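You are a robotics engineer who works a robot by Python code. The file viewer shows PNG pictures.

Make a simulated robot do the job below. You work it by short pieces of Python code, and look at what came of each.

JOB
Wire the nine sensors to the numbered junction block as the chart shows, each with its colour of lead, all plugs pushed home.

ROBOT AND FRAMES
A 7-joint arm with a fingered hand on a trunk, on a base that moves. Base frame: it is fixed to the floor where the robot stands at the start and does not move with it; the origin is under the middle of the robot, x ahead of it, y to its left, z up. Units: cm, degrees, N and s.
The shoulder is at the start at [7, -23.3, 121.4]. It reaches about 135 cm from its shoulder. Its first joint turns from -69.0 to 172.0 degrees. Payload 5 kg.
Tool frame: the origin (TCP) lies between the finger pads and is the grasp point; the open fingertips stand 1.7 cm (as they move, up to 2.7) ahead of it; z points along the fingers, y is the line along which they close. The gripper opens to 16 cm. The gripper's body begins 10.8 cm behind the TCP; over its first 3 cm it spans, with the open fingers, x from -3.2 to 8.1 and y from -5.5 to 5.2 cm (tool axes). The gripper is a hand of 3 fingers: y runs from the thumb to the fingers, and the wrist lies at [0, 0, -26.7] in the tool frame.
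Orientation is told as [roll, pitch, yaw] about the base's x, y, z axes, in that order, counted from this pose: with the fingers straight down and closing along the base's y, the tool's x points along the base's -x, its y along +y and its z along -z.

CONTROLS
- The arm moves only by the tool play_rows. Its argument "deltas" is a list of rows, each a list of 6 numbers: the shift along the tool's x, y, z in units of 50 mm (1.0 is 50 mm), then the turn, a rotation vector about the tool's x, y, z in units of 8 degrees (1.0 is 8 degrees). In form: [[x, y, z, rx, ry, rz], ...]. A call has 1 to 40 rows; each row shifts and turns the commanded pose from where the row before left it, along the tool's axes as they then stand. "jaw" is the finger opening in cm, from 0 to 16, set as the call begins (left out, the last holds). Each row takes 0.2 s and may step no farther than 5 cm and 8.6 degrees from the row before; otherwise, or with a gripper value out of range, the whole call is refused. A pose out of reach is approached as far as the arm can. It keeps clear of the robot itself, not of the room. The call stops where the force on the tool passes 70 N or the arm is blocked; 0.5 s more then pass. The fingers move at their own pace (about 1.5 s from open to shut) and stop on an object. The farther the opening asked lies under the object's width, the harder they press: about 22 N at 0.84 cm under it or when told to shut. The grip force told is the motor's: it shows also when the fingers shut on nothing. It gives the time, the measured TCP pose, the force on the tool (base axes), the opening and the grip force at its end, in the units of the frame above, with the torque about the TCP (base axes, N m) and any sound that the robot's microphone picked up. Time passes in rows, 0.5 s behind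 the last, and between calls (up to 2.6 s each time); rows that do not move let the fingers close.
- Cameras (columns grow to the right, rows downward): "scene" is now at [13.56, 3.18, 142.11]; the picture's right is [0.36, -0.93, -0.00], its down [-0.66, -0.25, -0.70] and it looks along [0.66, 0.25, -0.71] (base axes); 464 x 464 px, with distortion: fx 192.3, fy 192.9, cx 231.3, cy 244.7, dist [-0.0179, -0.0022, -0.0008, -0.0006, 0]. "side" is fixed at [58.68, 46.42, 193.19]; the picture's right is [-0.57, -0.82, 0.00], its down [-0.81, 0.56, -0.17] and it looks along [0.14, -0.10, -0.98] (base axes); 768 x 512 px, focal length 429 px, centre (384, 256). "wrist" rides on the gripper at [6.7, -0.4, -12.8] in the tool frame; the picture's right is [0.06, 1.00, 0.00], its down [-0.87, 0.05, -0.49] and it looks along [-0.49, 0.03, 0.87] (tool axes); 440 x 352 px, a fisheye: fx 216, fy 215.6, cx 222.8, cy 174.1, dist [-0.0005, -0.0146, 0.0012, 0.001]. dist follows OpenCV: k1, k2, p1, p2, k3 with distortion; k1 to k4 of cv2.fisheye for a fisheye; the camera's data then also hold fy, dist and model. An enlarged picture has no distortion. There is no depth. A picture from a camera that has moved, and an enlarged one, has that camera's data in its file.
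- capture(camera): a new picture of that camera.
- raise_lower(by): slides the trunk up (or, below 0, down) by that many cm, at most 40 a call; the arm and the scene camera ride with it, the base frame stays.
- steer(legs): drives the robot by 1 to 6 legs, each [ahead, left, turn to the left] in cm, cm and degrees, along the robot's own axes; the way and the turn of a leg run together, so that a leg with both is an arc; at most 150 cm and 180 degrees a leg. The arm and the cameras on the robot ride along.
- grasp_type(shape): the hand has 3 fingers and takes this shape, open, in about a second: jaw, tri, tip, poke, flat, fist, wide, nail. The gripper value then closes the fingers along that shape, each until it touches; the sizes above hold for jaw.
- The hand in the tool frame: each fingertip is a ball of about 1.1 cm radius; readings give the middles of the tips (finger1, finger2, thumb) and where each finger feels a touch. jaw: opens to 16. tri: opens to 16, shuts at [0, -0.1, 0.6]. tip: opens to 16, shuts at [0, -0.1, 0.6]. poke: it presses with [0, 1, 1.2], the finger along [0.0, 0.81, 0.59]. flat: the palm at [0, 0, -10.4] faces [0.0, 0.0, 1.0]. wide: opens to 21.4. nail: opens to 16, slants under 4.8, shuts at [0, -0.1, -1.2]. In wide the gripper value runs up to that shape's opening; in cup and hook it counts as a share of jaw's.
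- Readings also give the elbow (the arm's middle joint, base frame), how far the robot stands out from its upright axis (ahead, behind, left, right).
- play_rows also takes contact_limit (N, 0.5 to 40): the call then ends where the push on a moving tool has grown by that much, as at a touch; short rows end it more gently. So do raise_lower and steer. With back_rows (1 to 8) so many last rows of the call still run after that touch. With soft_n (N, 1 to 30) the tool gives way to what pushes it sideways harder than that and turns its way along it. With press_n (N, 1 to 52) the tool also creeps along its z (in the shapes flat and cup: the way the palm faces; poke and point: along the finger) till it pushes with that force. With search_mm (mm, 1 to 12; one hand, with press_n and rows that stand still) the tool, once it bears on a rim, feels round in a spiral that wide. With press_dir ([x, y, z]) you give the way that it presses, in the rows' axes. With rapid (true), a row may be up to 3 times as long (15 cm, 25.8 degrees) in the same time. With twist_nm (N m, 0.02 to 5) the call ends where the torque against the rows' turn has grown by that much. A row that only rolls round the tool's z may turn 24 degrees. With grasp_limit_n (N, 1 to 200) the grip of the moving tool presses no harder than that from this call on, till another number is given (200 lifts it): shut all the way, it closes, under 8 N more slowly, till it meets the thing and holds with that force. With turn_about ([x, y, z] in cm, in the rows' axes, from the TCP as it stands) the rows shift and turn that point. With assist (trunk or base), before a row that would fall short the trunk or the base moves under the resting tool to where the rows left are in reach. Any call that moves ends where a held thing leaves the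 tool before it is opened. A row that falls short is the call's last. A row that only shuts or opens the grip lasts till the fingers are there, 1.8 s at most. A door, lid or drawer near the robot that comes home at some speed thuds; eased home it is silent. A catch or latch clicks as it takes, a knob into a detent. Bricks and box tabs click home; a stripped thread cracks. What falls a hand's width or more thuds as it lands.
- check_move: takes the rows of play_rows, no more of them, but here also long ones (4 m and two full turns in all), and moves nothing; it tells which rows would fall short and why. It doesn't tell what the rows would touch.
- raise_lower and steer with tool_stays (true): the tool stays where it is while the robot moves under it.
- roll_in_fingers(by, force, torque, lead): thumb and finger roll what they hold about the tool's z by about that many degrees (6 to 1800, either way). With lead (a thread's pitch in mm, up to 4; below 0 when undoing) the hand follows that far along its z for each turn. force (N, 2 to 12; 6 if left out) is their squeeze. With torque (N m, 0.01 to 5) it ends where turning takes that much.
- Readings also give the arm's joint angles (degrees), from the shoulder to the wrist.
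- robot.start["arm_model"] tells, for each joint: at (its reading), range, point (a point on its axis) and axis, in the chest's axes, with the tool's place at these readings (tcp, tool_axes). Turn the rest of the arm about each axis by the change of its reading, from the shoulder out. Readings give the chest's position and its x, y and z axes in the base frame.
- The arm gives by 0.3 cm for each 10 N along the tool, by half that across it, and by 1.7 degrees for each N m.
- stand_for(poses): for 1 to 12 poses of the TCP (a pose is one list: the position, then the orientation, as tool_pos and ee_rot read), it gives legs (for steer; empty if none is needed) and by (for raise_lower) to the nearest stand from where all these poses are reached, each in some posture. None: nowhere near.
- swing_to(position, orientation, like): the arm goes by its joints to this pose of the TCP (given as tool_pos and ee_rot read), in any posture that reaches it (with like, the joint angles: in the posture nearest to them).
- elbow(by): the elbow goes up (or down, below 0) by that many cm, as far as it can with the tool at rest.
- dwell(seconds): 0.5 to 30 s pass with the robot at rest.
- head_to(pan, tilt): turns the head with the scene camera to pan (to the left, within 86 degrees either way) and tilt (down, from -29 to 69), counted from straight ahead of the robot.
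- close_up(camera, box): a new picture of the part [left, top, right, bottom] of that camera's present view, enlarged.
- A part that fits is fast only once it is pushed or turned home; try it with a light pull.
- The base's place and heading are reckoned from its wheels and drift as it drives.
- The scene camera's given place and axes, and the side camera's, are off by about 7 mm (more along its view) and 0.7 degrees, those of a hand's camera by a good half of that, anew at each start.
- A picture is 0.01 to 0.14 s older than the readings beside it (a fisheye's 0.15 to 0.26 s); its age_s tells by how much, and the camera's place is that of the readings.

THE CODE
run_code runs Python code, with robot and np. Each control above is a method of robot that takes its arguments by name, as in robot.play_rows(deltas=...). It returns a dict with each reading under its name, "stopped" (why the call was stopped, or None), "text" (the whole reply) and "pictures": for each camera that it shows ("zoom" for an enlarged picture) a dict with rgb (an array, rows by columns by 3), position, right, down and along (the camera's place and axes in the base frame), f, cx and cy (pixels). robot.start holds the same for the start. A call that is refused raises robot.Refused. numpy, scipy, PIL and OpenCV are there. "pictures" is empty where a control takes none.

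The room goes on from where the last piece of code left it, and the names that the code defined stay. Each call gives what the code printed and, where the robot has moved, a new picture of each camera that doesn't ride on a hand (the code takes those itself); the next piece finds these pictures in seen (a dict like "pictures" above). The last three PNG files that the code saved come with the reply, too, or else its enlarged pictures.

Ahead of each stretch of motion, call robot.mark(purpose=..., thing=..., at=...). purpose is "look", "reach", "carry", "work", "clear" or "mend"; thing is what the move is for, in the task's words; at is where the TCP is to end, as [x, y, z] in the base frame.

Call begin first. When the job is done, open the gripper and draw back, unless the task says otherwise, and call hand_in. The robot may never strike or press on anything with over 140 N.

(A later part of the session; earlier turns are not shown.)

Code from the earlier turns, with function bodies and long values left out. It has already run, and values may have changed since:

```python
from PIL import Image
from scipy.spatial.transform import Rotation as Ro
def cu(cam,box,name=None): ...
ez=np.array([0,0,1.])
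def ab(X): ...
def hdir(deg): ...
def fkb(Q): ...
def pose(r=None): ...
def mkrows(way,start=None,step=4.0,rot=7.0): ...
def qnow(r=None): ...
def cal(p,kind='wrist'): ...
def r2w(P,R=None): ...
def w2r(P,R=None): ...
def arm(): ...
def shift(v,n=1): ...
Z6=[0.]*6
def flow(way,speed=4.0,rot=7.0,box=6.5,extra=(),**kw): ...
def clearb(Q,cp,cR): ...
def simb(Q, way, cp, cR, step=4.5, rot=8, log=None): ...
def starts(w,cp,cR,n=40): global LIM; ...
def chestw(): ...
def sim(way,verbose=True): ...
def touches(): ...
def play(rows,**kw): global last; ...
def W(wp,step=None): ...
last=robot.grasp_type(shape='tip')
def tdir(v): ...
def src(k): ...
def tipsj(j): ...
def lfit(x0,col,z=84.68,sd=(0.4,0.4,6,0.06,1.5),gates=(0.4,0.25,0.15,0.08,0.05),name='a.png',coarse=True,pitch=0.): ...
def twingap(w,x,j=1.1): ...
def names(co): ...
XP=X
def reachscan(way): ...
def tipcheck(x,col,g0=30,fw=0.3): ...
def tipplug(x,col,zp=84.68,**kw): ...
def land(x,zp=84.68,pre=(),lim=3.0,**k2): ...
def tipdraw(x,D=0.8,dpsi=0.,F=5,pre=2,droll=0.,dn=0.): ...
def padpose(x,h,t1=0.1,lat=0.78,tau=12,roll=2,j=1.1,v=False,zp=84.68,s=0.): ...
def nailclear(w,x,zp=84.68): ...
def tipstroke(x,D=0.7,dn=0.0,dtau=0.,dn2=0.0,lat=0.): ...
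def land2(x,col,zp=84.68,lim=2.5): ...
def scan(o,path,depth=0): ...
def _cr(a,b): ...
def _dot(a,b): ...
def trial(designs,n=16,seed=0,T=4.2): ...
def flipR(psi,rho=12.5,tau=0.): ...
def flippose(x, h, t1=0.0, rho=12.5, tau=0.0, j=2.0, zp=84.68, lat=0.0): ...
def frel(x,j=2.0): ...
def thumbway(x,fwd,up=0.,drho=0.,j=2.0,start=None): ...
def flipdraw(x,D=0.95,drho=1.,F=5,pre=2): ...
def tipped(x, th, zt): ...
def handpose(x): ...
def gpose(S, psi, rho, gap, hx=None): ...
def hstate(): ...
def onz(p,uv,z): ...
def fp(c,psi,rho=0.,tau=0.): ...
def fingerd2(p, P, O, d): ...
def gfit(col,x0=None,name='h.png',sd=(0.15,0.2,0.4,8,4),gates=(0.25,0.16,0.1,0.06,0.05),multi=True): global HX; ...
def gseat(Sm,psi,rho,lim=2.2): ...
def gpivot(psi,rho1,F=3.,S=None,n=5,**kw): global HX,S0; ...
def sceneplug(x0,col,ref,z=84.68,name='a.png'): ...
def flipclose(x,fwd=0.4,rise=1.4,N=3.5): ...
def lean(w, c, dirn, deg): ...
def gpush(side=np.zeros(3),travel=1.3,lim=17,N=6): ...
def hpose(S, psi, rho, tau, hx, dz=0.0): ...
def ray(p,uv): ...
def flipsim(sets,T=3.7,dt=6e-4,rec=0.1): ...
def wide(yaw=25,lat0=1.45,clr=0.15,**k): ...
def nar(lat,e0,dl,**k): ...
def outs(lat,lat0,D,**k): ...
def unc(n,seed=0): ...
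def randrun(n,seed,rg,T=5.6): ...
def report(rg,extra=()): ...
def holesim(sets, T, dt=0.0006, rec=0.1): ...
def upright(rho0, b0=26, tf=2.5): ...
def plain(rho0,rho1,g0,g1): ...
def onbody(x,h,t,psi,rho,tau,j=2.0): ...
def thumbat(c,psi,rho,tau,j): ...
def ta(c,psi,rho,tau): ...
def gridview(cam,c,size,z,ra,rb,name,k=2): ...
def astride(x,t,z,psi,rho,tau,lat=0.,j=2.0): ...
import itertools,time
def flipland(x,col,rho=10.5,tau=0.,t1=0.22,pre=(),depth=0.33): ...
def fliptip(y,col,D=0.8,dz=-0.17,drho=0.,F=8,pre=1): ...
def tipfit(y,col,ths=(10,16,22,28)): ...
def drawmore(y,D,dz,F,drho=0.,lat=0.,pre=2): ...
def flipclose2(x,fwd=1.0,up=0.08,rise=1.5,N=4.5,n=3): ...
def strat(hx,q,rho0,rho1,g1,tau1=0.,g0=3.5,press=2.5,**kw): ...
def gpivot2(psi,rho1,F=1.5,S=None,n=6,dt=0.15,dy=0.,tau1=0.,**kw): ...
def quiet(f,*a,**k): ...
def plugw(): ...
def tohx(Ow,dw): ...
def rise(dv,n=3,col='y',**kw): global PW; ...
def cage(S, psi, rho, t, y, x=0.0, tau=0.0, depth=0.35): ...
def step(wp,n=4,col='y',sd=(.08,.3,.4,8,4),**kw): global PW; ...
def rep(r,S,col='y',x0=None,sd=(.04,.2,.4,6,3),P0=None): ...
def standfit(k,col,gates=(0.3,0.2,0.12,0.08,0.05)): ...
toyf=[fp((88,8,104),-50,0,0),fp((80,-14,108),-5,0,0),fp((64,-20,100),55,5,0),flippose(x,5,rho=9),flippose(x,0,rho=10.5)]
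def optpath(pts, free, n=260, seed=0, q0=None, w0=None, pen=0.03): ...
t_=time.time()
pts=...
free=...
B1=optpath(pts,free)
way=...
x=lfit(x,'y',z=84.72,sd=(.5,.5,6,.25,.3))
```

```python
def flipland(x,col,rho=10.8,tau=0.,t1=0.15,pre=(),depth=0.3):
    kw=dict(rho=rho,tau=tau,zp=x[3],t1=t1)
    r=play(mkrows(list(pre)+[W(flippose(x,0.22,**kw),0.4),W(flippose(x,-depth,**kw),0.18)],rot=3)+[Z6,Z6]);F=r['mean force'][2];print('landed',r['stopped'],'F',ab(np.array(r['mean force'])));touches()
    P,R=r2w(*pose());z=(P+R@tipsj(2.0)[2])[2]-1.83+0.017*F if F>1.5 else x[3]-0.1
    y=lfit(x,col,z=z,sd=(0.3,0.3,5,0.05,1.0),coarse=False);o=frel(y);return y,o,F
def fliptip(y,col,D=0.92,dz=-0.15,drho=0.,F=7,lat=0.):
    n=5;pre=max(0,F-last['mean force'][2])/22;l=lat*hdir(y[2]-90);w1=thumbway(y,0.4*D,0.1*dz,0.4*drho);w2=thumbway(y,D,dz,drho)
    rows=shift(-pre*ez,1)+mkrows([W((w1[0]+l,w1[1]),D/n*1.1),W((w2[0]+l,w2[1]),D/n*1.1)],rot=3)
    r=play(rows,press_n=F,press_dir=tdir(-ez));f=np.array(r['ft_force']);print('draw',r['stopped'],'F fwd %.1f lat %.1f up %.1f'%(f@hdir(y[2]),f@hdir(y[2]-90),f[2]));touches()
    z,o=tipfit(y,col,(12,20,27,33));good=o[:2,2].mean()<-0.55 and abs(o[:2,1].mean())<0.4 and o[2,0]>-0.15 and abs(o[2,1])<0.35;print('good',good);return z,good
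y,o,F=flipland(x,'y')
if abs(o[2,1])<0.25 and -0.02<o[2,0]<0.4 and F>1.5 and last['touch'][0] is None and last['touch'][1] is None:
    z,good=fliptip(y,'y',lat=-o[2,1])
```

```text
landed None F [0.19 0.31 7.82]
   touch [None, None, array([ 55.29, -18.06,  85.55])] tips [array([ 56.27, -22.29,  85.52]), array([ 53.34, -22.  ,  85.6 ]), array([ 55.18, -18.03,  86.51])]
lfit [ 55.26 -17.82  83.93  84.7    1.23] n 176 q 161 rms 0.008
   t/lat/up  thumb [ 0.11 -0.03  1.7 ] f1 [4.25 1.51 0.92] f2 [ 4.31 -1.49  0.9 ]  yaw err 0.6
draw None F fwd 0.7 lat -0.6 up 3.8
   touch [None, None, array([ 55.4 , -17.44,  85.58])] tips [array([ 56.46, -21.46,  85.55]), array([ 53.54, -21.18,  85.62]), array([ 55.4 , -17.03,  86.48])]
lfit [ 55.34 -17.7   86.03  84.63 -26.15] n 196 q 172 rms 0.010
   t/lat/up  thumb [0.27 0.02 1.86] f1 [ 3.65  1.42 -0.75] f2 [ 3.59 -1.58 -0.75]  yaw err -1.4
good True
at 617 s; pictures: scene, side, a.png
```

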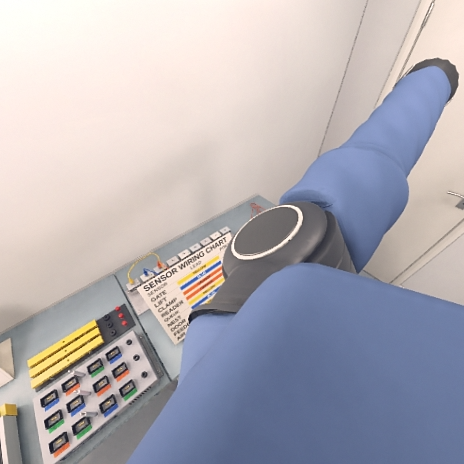

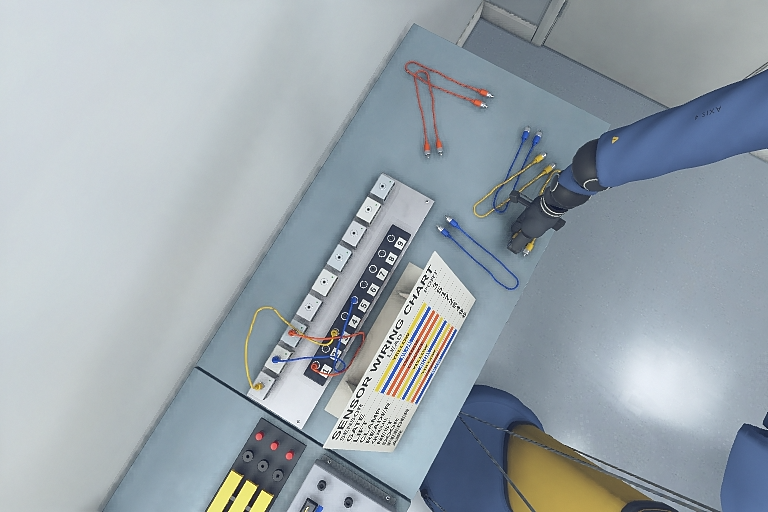

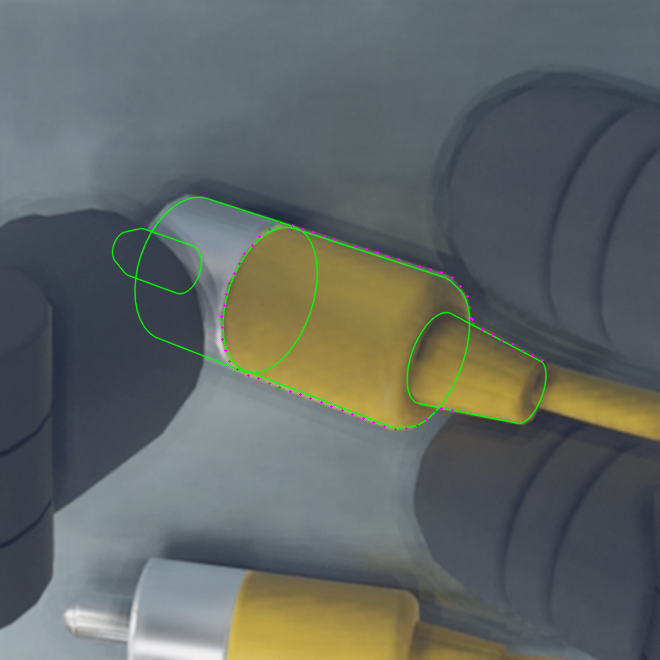

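```python
r=flipclose(z);x=gfit('y',x0=[0,0.2,2.1,27,0],sd=(.15,.2,.5,10,5))
```

```text
shut None [-0.83 -0.83 -0.2 ] 1.04 3.2 [[1.54, 0.88, 0.59], [-1.47, 0.99, 0.44], [0.08, -2.06, 0.49]] [[0.69, 0.38, 0.38], [-0.54, 0.58, 0.34], [0.0, -1.1, 0.91]]
gfit [ 0.06  0.04  2.19 28.96  0.82] pin end [ 0.1  -1.31  3.04] n 111 q 98 rms 0.010 sd [0.04 0.04 0.09 1.46 1.2 ] t of pads [2.59 2.81 1.27] gaps [0.05 0.09 0.13]
at 619 s; pictures: scene, side, h.png
```

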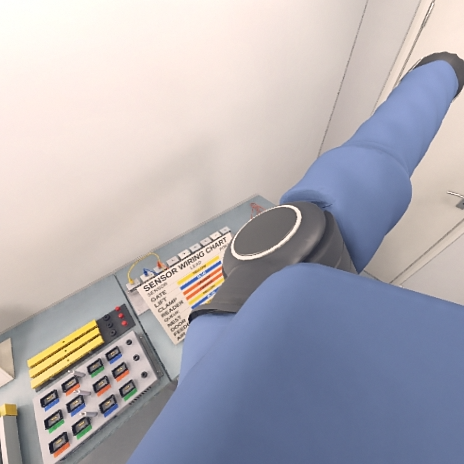

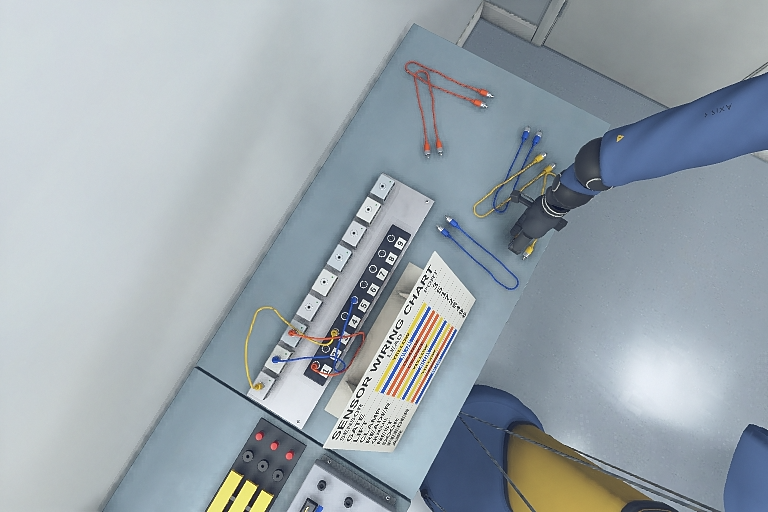

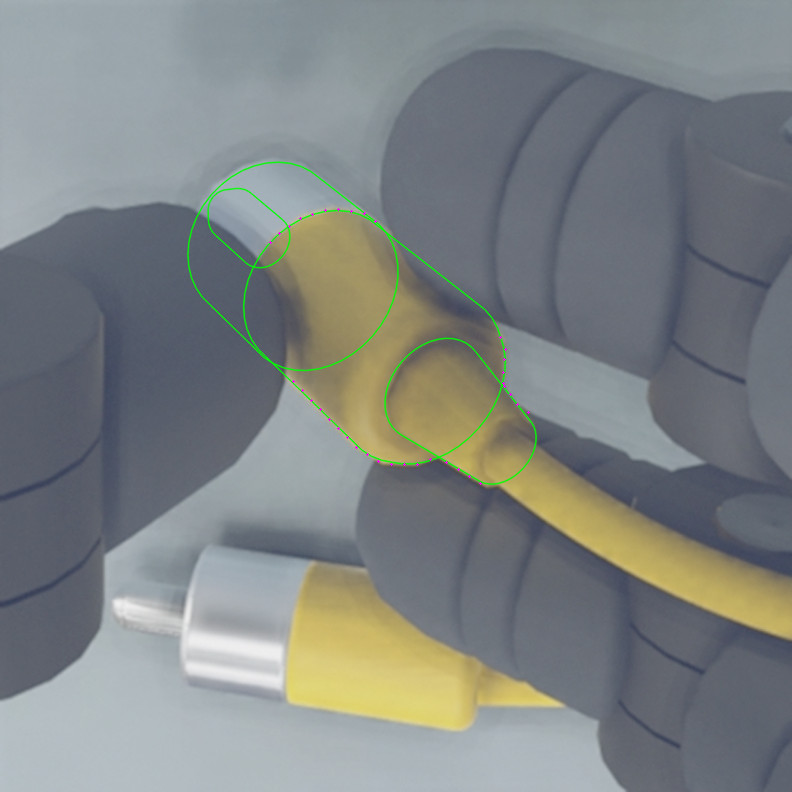

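```python
def optpath(pts,free,n=200,seed=0,q0=None,w0=None,pen=0.03,cap=9):
    rng=np.random.default_rng(seed);pts=np.array(pts,float);free=np.array(free,float);cp,cR=chestw();Q0_=(qnow() if q0 is None else q0)[None];w0=w0 or r2w(*pose())
    def ev(p):
        log=[];ws=[w0]+[fp(r[:3],*r[3:]) for r in p];Q,M,C_,W_,E=simb(Q0_,ws,cp,cR,step=9,rot=16,log=log);m=np.minimum(cap+3,[min(l[1][0],(l[2][0]-2)*3,(l[3][0]-1)*4) for l in log])
        turn=sum(np.degrees(Ro.from_matrix(a[1].T@b[1]).magnitude()) for a,b in zip(ws[:-1],ws[1:]))
        return -3*np.log(np.exp(-m/3).sum())-100*(E[0]>0.08)-pen*turn
    best=pts.copy();sb=ev(best);k=np.arange(len(pts))
    for i in range(n):
        bump=np.exp(-0.5*((k-rng.uniform(0,len(pts)))/rng.uniform(0.5,2.5))**2)[:,None]*(rng.normal(size=6)*(rng.random(6)<0.5))
        p=np.clip(best+free*bump*0.4,pts-free,pts+free);s=ev(p)
        if s>sb: best,sb=p,s
    print('score %.1f'%sb);return best
pts=[[55.5,-21,104,85,5,0],[59,-22.5,129,85,0,-5],[80,-23.5,130,88,0,-20],[100,-20,129,92,0,-27],[100.5,-12,126,95,0,-27],[98.5,3,112,100,-3,-14],[92.5,14,97,108,-7,-3],[91.2,15.3,93,110,-8,0]]
free=[[1,1,0,15,15,15],[2,1,0,30,25,25],[2,1,0,35,25,25],[0,1,0,35,25,25],[0,0,0,35,25,25],[0,0,0,25,15,15],[0,0,0,20,4,6],[0,0,0,20,0,0]]
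B1=optpath(pts,free);print(B1.round(0));sim([fp(r[:3],*r[3:]) for r in B1])
```

```text
score 1.3
[[ 56. -21. 104.  74.   5.  13.]
 [ 60. -23. 129.  69.   2.  20.]
 [ 82. -24. 130.  77.  -4.   5.]
 [100. -21. 129.  96. -11.  -2.]
 [100. -12. 126. 100.  -8.  -2.]
 [ 98.   3. 112. 115. -11.  -0.]
 [ 92.  14.  97. 126.  -9.   1.]
 [ 91.  15.  93. 130.  -8.   0.]]
    [ 56. -21. 105.] [  44.  127.  -94.  120.  -49.   15. -143.] m 17 chart 18.3 wall 42.8
    [ 61. -23. 130.] [  32.  137.  -65.  114.  -71.   40. -146.] m 10 chart 22.2 wall 35.3
    [ 82. -24. 131.] [  21.  128.  -47.  102.  -70.   29. -146.] m 12 chart 33.6 wall 21.4
    [100. -21. 130.] [  -1.  122.  -25.   91.  -66.   20. -158.] m 14 chart 35.9 wall 7.0
    [100. -12. 127.] [  -5.  120.  -18.   96.  -65.   19. -154.] m 15 chart 35.1 wall 6.6
    [ 98.   3. 113.] [ -28.  119.   -1.  108.  -58.    5. -149.] m 19 chart 23.7 wall 7.0
    [92. 14. 98.] [ -53.  123.   11.  113.  -46.   -5. -145.] m 13 chart 14.1 wall 10.1
    [91. 16. 94.] [ -59.  123.   12.  113.  -42.   -9. -149.] m 7 chart 12.2 wall 16.2
at 619 s; pictures: none, as the robot has not moved
```

```python
cp,cR=chestw()
def family(wp,n=80):
    Qs=starts(wp,cp,cR,n=n);c,w=clearb(Qs,cp,cR);pp,RR,pts,axs=fkb(Qs);el=[ab(cp+cR@p[3]) for p in pts];o=np.argsort(Qs[:,0]);lastq=None
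    for i in o:
        if lastq is None or np.abs(Qs[i]-lastq).max()>0.17: print(np.degrees(Qs[i]).round(0),'elbow',el[i].round(0),'chart %.0f wall %.0f'%(c[i],w[i]));lastq=Qs[i]
family(fp((91.2,15.3,93),110,-8,0));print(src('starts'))
```

```text
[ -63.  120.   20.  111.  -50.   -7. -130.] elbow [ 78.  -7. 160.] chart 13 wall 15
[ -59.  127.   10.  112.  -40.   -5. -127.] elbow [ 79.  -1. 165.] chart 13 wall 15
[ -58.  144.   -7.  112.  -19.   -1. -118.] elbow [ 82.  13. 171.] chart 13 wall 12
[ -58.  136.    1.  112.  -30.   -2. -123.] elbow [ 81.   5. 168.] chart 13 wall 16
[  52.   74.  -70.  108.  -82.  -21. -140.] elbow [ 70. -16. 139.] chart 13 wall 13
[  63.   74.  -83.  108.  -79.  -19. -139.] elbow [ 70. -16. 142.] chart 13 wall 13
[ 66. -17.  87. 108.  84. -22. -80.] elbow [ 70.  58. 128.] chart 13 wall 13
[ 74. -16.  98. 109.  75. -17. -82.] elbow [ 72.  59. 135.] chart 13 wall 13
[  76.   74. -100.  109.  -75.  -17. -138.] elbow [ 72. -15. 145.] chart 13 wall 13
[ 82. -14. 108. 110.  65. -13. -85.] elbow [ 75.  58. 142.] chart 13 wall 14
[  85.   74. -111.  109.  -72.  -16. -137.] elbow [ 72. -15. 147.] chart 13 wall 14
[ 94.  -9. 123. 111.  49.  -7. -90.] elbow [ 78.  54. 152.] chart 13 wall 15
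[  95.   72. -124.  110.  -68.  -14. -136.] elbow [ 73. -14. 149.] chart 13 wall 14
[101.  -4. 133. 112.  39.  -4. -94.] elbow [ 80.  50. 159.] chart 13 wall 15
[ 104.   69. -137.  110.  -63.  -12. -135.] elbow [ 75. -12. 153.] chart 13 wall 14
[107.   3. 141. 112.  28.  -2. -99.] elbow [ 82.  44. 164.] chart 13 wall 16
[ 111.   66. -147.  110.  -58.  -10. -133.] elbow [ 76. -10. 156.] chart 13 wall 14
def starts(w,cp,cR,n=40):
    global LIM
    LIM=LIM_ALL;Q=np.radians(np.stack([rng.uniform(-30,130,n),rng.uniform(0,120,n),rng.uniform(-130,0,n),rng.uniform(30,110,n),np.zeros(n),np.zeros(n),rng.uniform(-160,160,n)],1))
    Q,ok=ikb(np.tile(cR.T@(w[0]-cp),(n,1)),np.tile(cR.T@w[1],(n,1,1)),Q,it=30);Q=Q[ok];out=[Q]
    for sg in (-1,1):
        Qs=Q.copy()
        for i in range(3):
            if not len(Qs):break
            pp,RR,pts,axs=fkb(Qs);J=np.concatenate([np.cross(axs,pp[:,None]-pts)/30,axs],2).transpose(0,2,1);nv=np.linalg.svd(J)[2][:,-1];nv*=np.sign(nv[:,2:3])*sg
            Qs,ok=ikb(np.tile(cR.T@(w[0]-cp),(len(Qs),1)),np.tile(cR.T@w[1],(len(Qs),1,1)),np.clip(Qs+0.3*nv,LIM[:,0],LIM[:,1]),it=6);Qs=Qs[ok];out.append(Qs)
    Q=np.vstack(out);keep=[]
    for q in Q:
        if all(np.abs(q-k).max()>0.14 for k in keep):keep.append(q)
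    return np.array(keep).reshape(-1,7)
at 619 s; pictures: none, as the robot has not moved
```

```python
o_=src('optpath').replace("cap=9)","cap=9,j3=-105)").replace("-pen*turn","-pen*turn-0.12*abs(np.degrees(Q[0,2])-j3)");exec(o_)
pts=[[55.5,-21,104,85,5,0],[60,-22.5,129,85,10,-15],[80,-23.5,130,88,10,-30],[100,-20,129,92,10,-35],[100.5,-12,126,95,8,-35],[98.5,3,112,100,0,-18],[92.5,14,97,108,-7,-3],[91.2,15.3,93,110,-8,0]]
B1=optpath(pts,free);print(B1.round(0));sim([fp(r[:3],*r[3:]) for r in B1])
```

```text
score -3.8
[[ 56. -21. 104.  84.  20.  15.]
 [ 62. -23. 129.  83.  35.   9.]
 [ 82. -24. 130.  82.  35.  -7.]
 [100. -20. 129.  71.  35. -54.]
 [100. -12. 126.  66.  33. -60.]
 [ 98.   3. 112.  93.  15. -33.]
 [ 92.  14.  97. 118.  -3.  -9.]
 [ 91.  15.  93. 126.  -8.   0.]]
    [ 57. -21. 105.] [  44.  125.  -97.  112.  -44.   31. -157.] m 14 chart 18.9 wall 42.8
    [ 62. -23. 130.] [  40.  139.  -80.  105.  -53.   62. -163.] m 8 chart 24.6 wall 42.1
    [ 81. -24. 131.] [  45.  128.  -71.   94.  -47.   56. -157.] m 10 chart 36.5 wall 26.9
    [ 99. -20. 129.] [  75.  125.  -90.  106.  -14.   13. -160.] m 12 chart 33.1 wall 16.6
    [100. -12. 126.] [  78.  123.  -97.  118.   -6.   -9. -161.] m 11 chart 24.8 wall 16.8
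    [ 98.   3. 113.] [  68.  107.  -86.  117.  -37.   -7. -153.] m 12 chart 17.9 wall 14.3
    [92. 14. 98.] [  64.   83.  -84.  114.  -67.  -17. -153.] m 17 chart 12.7 wall 14.6
    [91. 16. 94.] [  64.   76.  -86.  110.  -76.  -21. -156.] m 8 chart 12.3 wall 14.4
at 619 s; pictures: none, as the robot has not moved
```

```python
pts=[[57,-21,103,85,5,0],[65,-21.5,123,85,8,-10],[82,-23.5,127.5,88,8,-25],[100,-21,127,92,8,-30],[100.5,-12,125.5,95,5,-30],[98.5,3,112,100,0,-18],[92.5,14,97,112,-7,-3],[91.2,15.3,93,115,-8,0]]
free=[[1,1,0,15,10,10],[2,1,0,25,12,15],[2,1,0,30,15,15],[0,1,0,30,15,15],[0,0,0,30,15,15],[0,0,0,25,10,12],[0,0,0,15,4,6],[0,0,0,15,0,0]]
sim([fp(r[:3],*r[3:]) for r in pts])
B1=optpath(pts,free,j3=-90);print(B1.round(0));sim([fp(r[:3],*r[3:]) for r in B1])
```

```text
[ 57. -21. 104.] [  46.  130.  -99.  124.  -36.    5. -156.] m 14 chart 18.3 wall 43.5
    [ 65. -21. 124.] [  45.  144.  -80.  125.  -41.   21. -154.] m 3 chart 22.0 wall 43.5
    [ 82. -23. 128.] [  47.  136.  -73.  115.  -36.   18. -155.] m 5 chart 29.6 wall 29.6
    [100. -21. 128.] [  40.  121.  -61.  101.  -37.   16. -156.] m 14 chart 32.4 wall 12.5
    [100. -12. 126.] [  38.  118.  -55.  109.  -40.    7. -152.] m 17 chart 31.2 wall 12.0
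    [ 98.   3. 113.] [  27.   99.  -39.  113.  -61.   -8. -145.] m 22 chart 21.1 wall 11.7
    [92. 14. 98.] [  29.   73.  -37.  109.  -91.  -24. -145.] m -7 chart 13.9 wall 12.3
    [91. 16. 94.] [  29.   69.  -40.  107.  -92.  -27. -147.] m -8 chart 12.8 wall 12.7
score -1.6
[[ 57. -21. 103.  84.  -0.  10.]
 [ 66. -21. 123.  84.   6.   4.]
 [ 82. -23. 128.  85.  16. -27.]
 [100. -21. 127.  80.  23. -45.]
 [100. -12. 126.  78.  20. -45.]
 [ 98.   3. 112.  97.  10. -30.]
 [ 92.  14.  97. 121.  -3.  -9.]
 [ 91.  15.  93. 128.  -8.   0.]]
    [ 58. -20. 104.] [  43.  124.  -91.  122.  -51.    6. -149.] m 15 chart 17.8 wall 41.8
    [ 66. -21. 124.] [  43.  135.  -71.  119.  -60.   27. -153.] m 12 chart 19.7 wall 38.8
    [ 82. -23. 128.] [  60.  134.  -77.  112.  -41.   22. -158.] m 11 chart 29.3 wall 29.9
    [100. -21. 127.] [  69.  122.  -83.  105.  -27.   12. -159.] m 13 chart 32.4 wall 15.3
    [100. -12. 126.] [  68.  119.  -81.  114.  -29.   -3. -151.] m 16 chart 28.0 wall 14.9
    [ 98.   3. 113.] [  62.  105.  -78.  116.  -43.   -7. -153.] m 19 chart 18.7 wall 13.7
    [92. 14. 98.] [  58.   84.  -77.  114.  -67.  -17. -157.] m 15 chart 12.7 wall 14.1
    [91. 16. 94.] [  58.   76.  -79.  110.  -77.  -21. -158.] m 7 chart 12.3 wall 14.4
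at 619 s; pictures: none, as the robot has not moved
```

```python
way=[fp((55.4,-19.8,93),84.5,6,3),fp(B1[0][:3],*B1[0][3:]),fp((62,-21,122),84,6,2),fp((66,-21.3,127),84,8,-2)]
print(sim(way));robot.mark(purpose='carry',thing='yellow lead to QUEUE',at=list(w2r(*fp((91.2,15.3,93),120,-8,0))[0]))
r=flow([W(w) for w in way],speed=2.2,rot=5);print(r['fingertips'],r.get('touch'));x=gfit('y',sd=(.15,.2,.3,6,4))
```

```text
[ 55. -20.  94.] [  49.  121. -110.  120.  -31.    1. -156.] m 15 chart 17.8 wall 43.7
    [ 58. -20. 104.] [  43.  124.  -91.  122.  -51.    6. -149.] m 19 chart 18.5 wall 41.8
    [ 62. -21. 123.] [  44.  140.  -75.  124.  -56.   24. -152.] m 7 chart 20.0 wall 42.0
    [ 66. -21. 128.] [  45.  141.  -70.  121.  -56.   28. -153.] m 6 chart 30.1 wall 39.6
(6.188945008344349, 17.845757561747256, 39.58100764955511, 0.004339903794480202)
rows 26
t 624.0 stopped: None
  tool_pos [69.17, 7.62, 127.64] | ee_rot [-8.1, 1.8, -161.3] | ft_force [0.1, 0.0, -0.2] | torque [0.01, 0.03, 0.0] | opening 1.03 | grip_force 3.5 | fingertips [[1.54, 0.88, 0.59], [-1.47, 0.99, 0.44], [0.08, -2.06, 0.49]] | joint angles [44.5, 141.2, -70.6, 120.3, -55.6, 28.8, -152.9] | elbow [30.99, -11.2, 180.61]
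  * touch [[0.64, 0.47, 0.45], [-0.66, 0.51, 0.28], [0.06, -0.98, 0.9]]
  * joints allow a turn about the tool's z of [330.0, -20.0]
   pinch ab [ 65.45 -20.95 127.11] psi -30.7 tilt -1.8 roll -10.8 elbow ab [ 24. -22. 181.] chart 32.1 wall 39.7
[[1.54, 0.88, 0.59], [-1.47, 0.99, 0.44], [0.08, -2.06, 0.49]] [[0.64, 0.47, 0.45], [-0.66, 0.51, 0.28], [0.06, -0.98, 0.9]]
gfit [ 0.06  0.07  2.22 29.53  1.22] pin end [ 0.12 -1.32  3.06] n 99 q 92 rms 0.007 sd [0.04 0.05 0.09 1.41 1.2 ] t of pads [2.6  2.85 1.27] gaps [0.04 0.07 0.15]
at 624 s; pictures: scene, side, h.png
```

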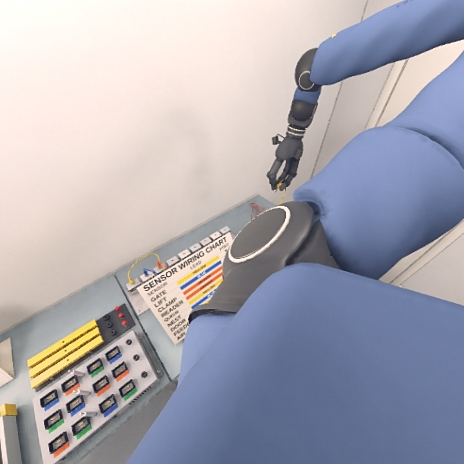

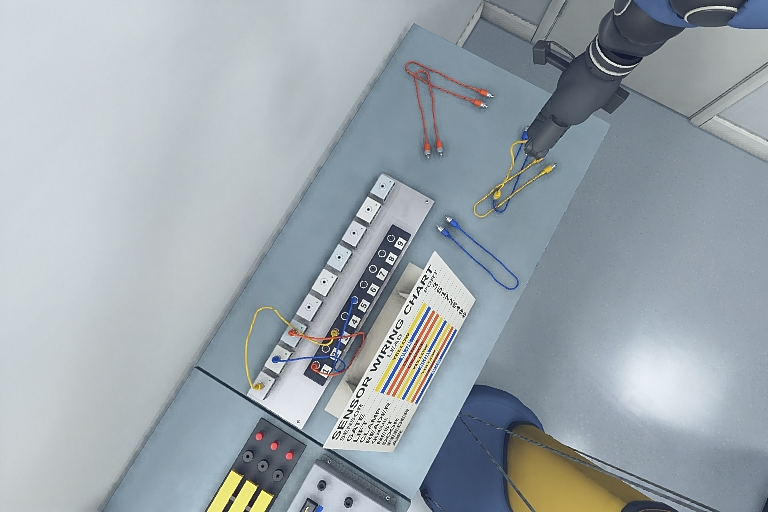

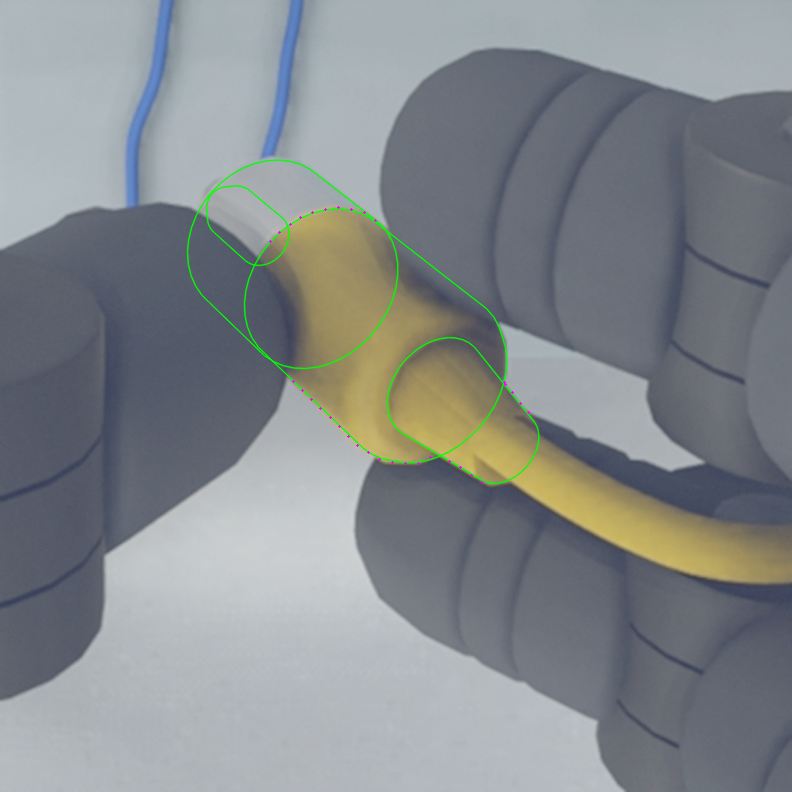

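```python
ps=cal(cu('side',[450,120,570,240]),'side');Image.fromarray(ps['rgb']).save('z.png')
p=robot.capture(camera='wrist')['pictures']['wrist'];Image.fromarray(p['rgb']).resize((880,704),Image.LANCZOS).save('w.png');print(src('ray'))
```

```text
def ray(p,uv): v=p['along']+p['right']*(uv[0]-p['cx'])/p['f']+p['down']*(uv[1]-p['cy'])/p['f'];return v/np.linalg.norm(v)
at 627 s; pictures: z.png, w.png
```

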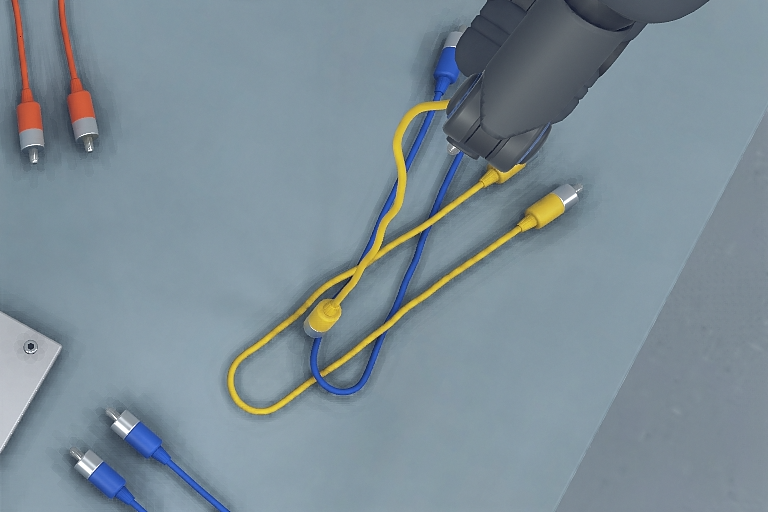

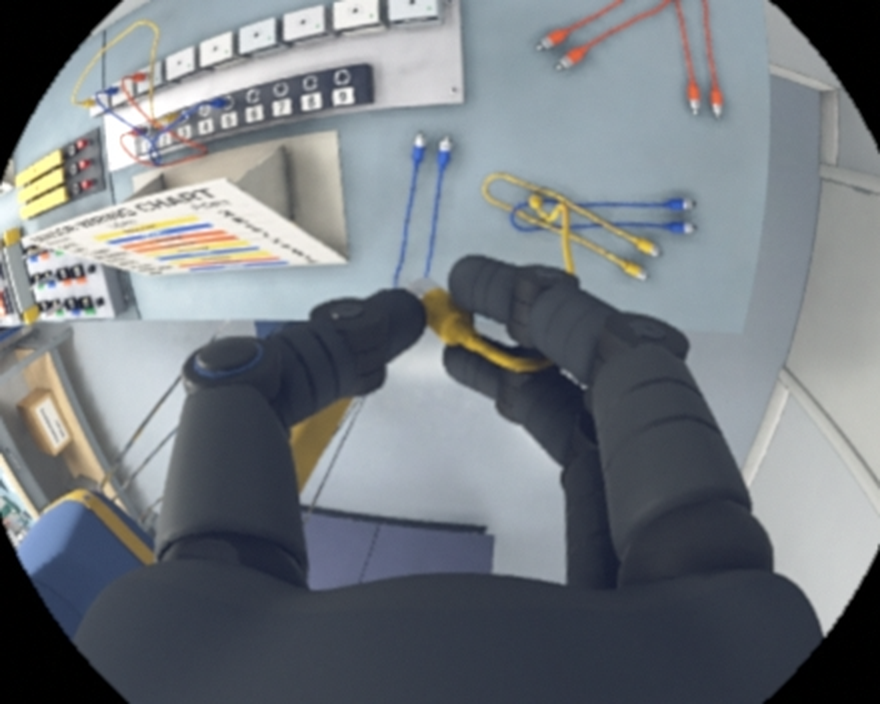

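```python
def tri(obs):
    A=np.zeros((3,3));b=np.zeros(3)
    for p,uv in obs: v=ray(p,uv);M=np.eye(3)-np.outer(v,v);A+=M;b+=M@p['position']
    X=np.linalg.solve(A,b);print('tri',ab(X),'miss',[round(float(np.linalg.norm(np.cross(X-p['position'],ray(p,uv)))),2) for p,uv in obs]);return X
pw=cal(cu('wrist',[235,70,305,140]));Image.fromarray(pw['rgb']).save('w.png')
```

```text
at 630 s; pictures: w.png
```

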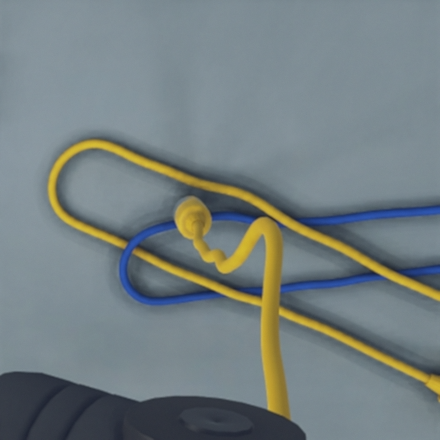

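```python
X=tri([(ps,(328,311)),(pw,(194,220))]);P,R=r2w(*pose());print('twin shoulder - pinch',ab(X-P))
print('plate corners',ab(onz(ps,(61,345),85)))
pts=[[82,-19,128,88,12,-22],[99,-17,128,88,18,-40],[100,-7,126.5,88,15,-40],[98.5,4,112,100,5,-25],[92.5,14,97,115,-5,-6],[91.2,15.3,93,120,-8,0]]
free=[[2,0,0,20,15,15],[0,0,0,25,15,15],[0,0,0,25,15,15],[0,0,0,25,10,12],[0,0,0,12,4,6],[0,0,0,10,0,0]]
B1=optpath(pts,free,j3=-90,n=150);print(B1.round(0));sim([fp(r[:3],*r[3:]) for r in B1])
```

```text
tri [ 65.4  -26.66  87.64] miss [0.11, 0.11]
twin shoulder - pinch [ -0.74  -5.47 -40.  ]
plate corners [ 78.44 -17.56  85.  ]
score 0.5
[[ 82. -19. 128.  78.  27. -35.]
 [ 99. -17. 128.  68.  33. -55.]
 [100.  -7. 126.  70.  30. -55.]
 [ 98.   4. 112.  93.  15. -37.]
 [ 92.  14.  97. 120.  -1. -12.]
 [ 91.  15.  93. 130.  -8.   0.]]
    [ 82. -19. 129.] [  69.  137.  -83.  117.  -33.   21. -155.] m 7 chart 29.8 wall 31.5
    [ 98. -17. 128.] [  79.  126.  -93.  113.  -16.    2. -159.] m 12 chart 28.9 wall 17.9
    [ 99.  -7. 127.] [  79.  121.  -92.  121.  -17.  -10. -156.] m 14 chart 24.4 wall 16.9
    [ 98.   4. 113.] [  72.  107.  -91.  119.  -33.  -10. -155.] m 16 chart 17.0 wall 15.0
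    [92. 14. 98.] [  67.   86.  -89.  114.  -60.  -16. -158.] m 14 chart 12.2 wall 15.3
    [91. 16. 94.] [  68.   76.  -90.  110.  -74.  -20. -160.] m 10 chart 12.2 wall 14.7
at 630 s; pictures: none, as the robot has not moved
```

```python
way=[fp((67.5,-21,131),83,10,-8),fp((82,-17.5,132),80,16,-30),fp((100.5,-15.5,131.5),78,20,-45),fp((101.5,-7,130),80,18,-45)]
rest=[fp((99.5,4,112),97,8,-28),fp((92.5,14,97),118,-3,-9),fp((91.2,15.3,93),122,-8,0)];print(sim(way+rest))
r=flow([W(way[0],1.2)]+[W(w) for w in way[1:]],speed=2.2,rot=5,box=7);print(r['fingertips'],r.get('touch'))
p=robot.capture(camera='wrist')['pictures']['wrist'];Image.fromarray(p['rgb']).resize((880,704),Image.LANCZOS).save('w.png')
```

```text
[ 67. -21. 132.] [  48.  144.  -69.  121.  -54.   30. -152.] m 3 chart 34.9 wall 38.4
    [ 82. -17. 133.] [  59.  137.  -71.  121.  -41.   16. -147.] m 4 chart 32.2 wall 30.9
    [100. -15. 132.] [  62.  123.  -73.  111.  -31.    4. -150.] m 12 chart 32.0 wall 14.9
    [101.  -7. 130.] [  61.  118.  -69.  117.  -33.   -5. -146.] m 24 chart 30.4 wall 13.8
    [ 99.   4. 113.] [  53.  103.  -68.  115.  -46.   -9. -149.] m 23 chart 19.9 wall 12.4
    [92. 14. 98.] [  49.   83.  -67.  113.  -69.  -18. -154.] m 15 chart 12.7 wall 13.1
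    [91. 16. 94.] [  50.   75.  -69.  109.  -81.  -22. -152.] m 3 chart 12.5 wall 13.8
(2.982247311658632, 12.534844460175094, 12.441837285531662, 0.008204758774120198)
rows 30
t 639.2 stopped: None
  tool_pos [94.84, 35.15, 130.7] | ee_rot [-18.1, 44.9, -165.1] | ft_force [0.3, 0.7, -0.9] | torque [0.01, 0.02, 0.01] | opening 0.99 | grip_force 3.1 | fingertips [[1.54, 0.88, 0.59], [-1.57, 0.84, 0.63], [0.08, -2.06, 0.49]] | joint angles [60.6, 119.3, -69.1, 117.9, -32.9, -4.5, -145.7] | elbow [45.54, -12.73, 163.05]
  * touch [[0.6, 0.54, 0.41], [-0.63, 0.57, 0.45], [0.02, -1.03, 0.92]]
  * joints allow a turn about the tool's z of [320.0, -30.0]
   pinch ab [100.87  -6.73 129.85] psi -14.1 tilt 44.9 roll -31.6 elbow ab [ 36. -30. 163.] chart 30.7 wall 14.2
[[1.54, 0.88, 0.59], [-1.57, 0.84, 0.63], [0.08, -2.06, 0.49]] [[0.6, 0.54, 0.41], [-0.63, 0.57, 0.45], [0.02, -1.03, 0.92]]
at 639 s; pictures: scene, side, w.png
```

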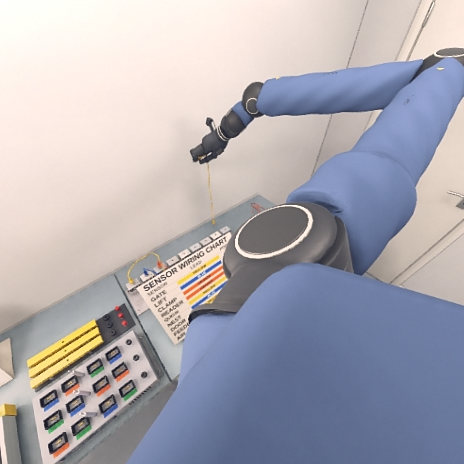

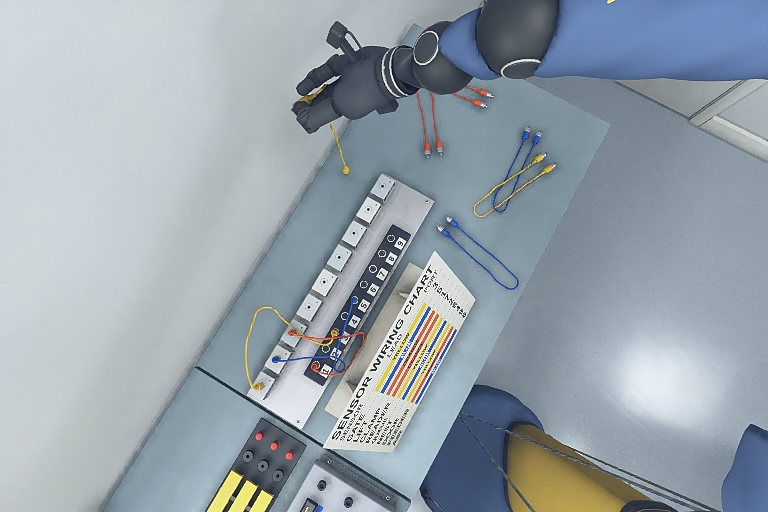

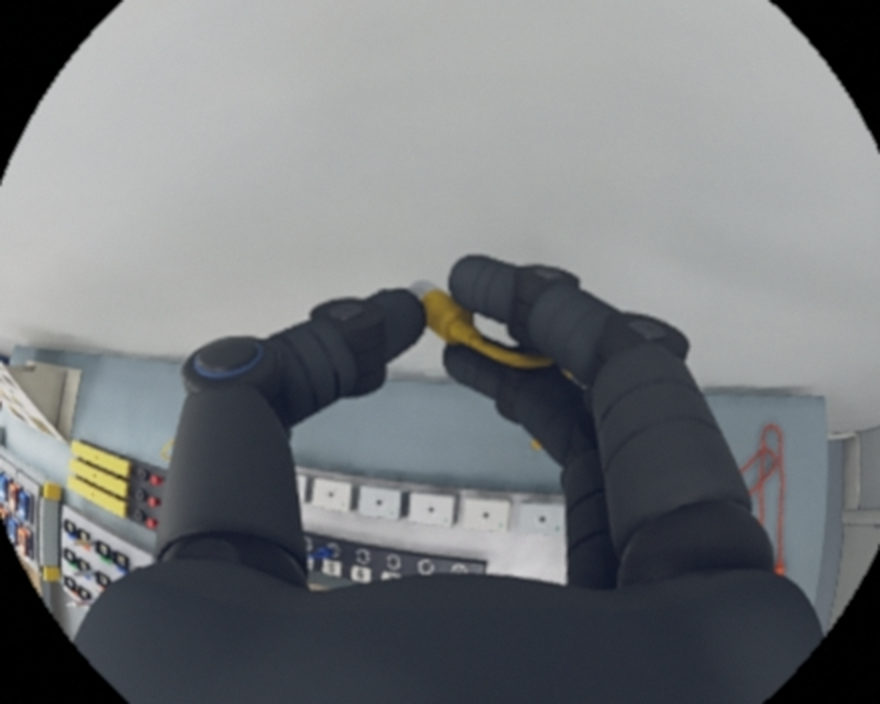

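```python
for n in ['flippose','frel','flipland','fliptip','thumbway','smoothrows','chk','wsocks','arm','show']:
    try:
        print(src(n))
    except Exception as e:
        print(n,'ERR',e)
import inspect
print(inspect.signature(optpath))
Image.fromarray(robot.capture(camera='side')['pictures']['side']['rgb']).save('a.png')
Image.fromarray(robot.capture(camera='scene')['pictures']['scene']['rgb']).resize((928,928),Image.LANCZOS).save('b.png')
Image.fromarray(robot.capture(camera='wrist')['pictures']['wrist']['rgb']).resize((880,704),Image.LANCZOS).save('c.png')
print(arm(),hstate())
```

```text
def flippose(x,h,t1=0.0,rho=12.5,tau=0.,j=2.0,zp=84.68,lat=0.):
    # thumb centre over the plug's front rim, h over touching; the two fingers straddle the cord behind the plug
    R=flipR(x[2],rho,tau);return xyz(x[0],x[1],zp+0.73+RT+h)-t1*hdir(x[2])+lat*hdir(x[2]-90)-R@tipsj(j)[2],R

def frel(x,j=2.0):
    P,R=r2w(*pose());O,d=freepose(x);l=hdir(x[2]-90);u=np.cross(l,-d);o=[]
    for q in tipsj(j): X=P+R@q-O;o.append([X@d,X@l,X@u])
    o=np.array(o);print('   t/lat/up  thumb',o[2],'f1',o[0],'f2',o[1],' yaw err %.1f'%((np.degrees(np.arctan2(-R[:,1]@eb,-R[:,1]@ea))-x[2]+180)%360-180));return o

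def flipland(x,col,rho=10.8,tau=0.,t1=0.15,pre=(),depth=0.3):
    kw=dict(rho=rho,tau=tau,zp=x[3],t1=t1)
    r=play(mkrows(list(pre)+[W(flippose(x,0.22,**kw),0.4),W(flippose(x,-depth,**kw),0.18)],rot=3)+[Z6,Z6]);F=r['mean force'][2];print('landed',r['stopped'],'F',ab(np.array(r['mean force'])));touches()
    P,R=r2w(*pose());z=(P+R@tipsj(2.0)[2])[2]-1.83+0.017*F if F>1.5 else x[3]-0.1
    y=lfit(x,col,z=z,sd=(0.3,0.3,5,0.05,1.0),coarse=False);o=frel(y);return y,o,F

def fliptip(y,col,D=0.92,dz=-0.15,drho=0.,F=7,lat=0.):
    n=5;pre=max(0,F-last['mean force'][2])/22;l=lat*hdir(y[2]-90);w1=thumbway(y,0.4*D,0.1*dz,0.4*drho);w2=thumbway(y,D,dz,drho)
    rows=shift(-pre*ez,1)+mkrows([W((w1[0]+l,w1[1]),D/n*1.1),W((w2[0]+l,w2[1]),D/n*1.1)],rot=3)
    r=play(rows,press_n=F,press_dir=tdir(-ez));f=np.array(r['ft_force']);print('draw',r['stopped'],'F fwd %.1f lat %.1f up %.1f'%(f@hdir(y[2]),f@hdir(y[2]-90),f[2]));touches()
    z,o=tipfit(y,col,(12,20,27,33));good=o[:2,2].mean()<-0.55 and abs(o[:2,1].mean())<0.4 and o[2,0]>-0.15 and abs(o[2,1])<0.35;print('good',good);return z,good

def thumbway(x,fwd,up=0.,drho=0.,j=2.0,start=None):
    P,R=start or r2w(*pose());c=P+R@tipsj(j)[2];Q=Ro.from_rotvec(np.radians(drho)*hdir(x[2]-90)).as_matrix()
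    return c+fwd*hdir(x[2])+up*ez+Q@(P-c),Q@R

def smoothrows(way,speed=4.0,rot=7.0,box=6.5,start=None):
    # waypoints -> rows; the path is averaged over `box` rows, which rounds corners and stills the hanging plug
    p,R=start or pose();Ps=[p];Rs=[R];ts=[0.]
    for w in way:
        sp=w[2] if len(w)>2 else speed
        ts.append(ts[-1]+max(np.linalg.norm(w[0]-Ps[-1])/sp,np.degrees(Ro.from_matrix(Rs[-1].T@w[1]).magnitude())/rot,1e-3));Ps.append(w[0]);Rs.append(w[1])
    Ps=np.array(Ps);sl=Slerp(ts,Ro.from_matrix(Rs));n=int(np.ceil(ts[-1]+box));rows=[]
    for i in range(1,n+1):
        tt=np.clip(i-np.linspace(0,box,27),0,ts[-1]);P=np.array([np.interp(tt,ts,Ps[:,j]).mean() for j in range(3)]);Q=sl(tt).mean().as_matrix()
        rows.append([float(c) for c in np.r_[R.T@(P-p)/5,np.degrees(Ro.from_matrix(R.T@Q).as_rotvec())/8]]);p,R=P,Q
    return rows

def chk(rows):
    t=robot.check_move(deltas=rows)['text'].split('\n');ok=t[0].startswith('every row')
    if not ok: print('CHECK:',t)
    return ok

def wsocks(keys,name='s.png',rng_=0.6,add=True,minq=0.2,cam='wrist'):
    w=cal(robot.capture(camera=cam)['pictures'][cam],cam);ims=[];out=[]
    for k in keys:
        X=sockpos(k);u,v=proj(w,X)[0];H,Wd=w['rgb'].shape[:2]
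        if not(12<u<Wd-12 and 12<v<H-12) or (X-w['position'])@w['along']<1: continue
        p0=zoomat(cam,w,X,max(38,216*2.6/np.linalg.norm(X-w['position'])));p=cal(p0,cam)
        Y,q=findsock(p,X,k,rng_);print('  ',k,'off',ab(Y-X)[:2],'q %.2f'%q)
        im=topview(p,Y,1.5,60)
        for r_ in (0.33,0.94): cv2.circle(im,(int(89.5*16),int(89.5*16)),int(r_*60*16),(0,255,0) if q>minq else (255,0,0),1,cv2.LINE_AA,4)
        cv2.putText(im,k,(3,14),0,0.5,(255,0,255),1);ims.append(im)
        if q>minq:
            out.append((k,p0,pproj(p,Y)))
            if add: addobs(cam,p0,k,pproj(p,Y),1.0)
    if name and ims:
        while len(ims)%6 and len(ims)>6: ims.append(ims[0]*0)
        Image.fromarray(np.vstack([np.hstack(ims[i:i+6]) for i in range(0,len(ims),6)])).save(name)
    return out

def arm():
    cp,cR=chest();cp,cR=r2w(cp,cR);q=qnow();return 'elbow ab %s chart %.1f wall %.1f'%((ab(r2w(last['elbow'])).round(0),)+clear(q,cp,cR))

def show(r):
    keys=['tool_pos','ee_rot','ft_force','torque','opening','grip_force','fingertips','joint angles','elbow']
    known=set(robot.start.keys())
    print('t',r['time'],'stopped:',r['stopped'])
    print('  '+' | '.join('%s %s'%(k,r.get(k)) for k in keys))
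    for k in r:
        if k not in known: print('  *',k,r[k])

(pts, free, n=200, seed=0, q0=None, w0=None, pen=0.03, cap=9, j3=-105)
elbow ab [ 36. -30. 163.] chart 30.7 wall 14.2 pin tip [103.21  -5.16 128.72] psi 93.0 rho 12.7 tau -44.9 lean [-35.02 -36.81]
at 643 s; pictures: a.png, b.png, c.png
```

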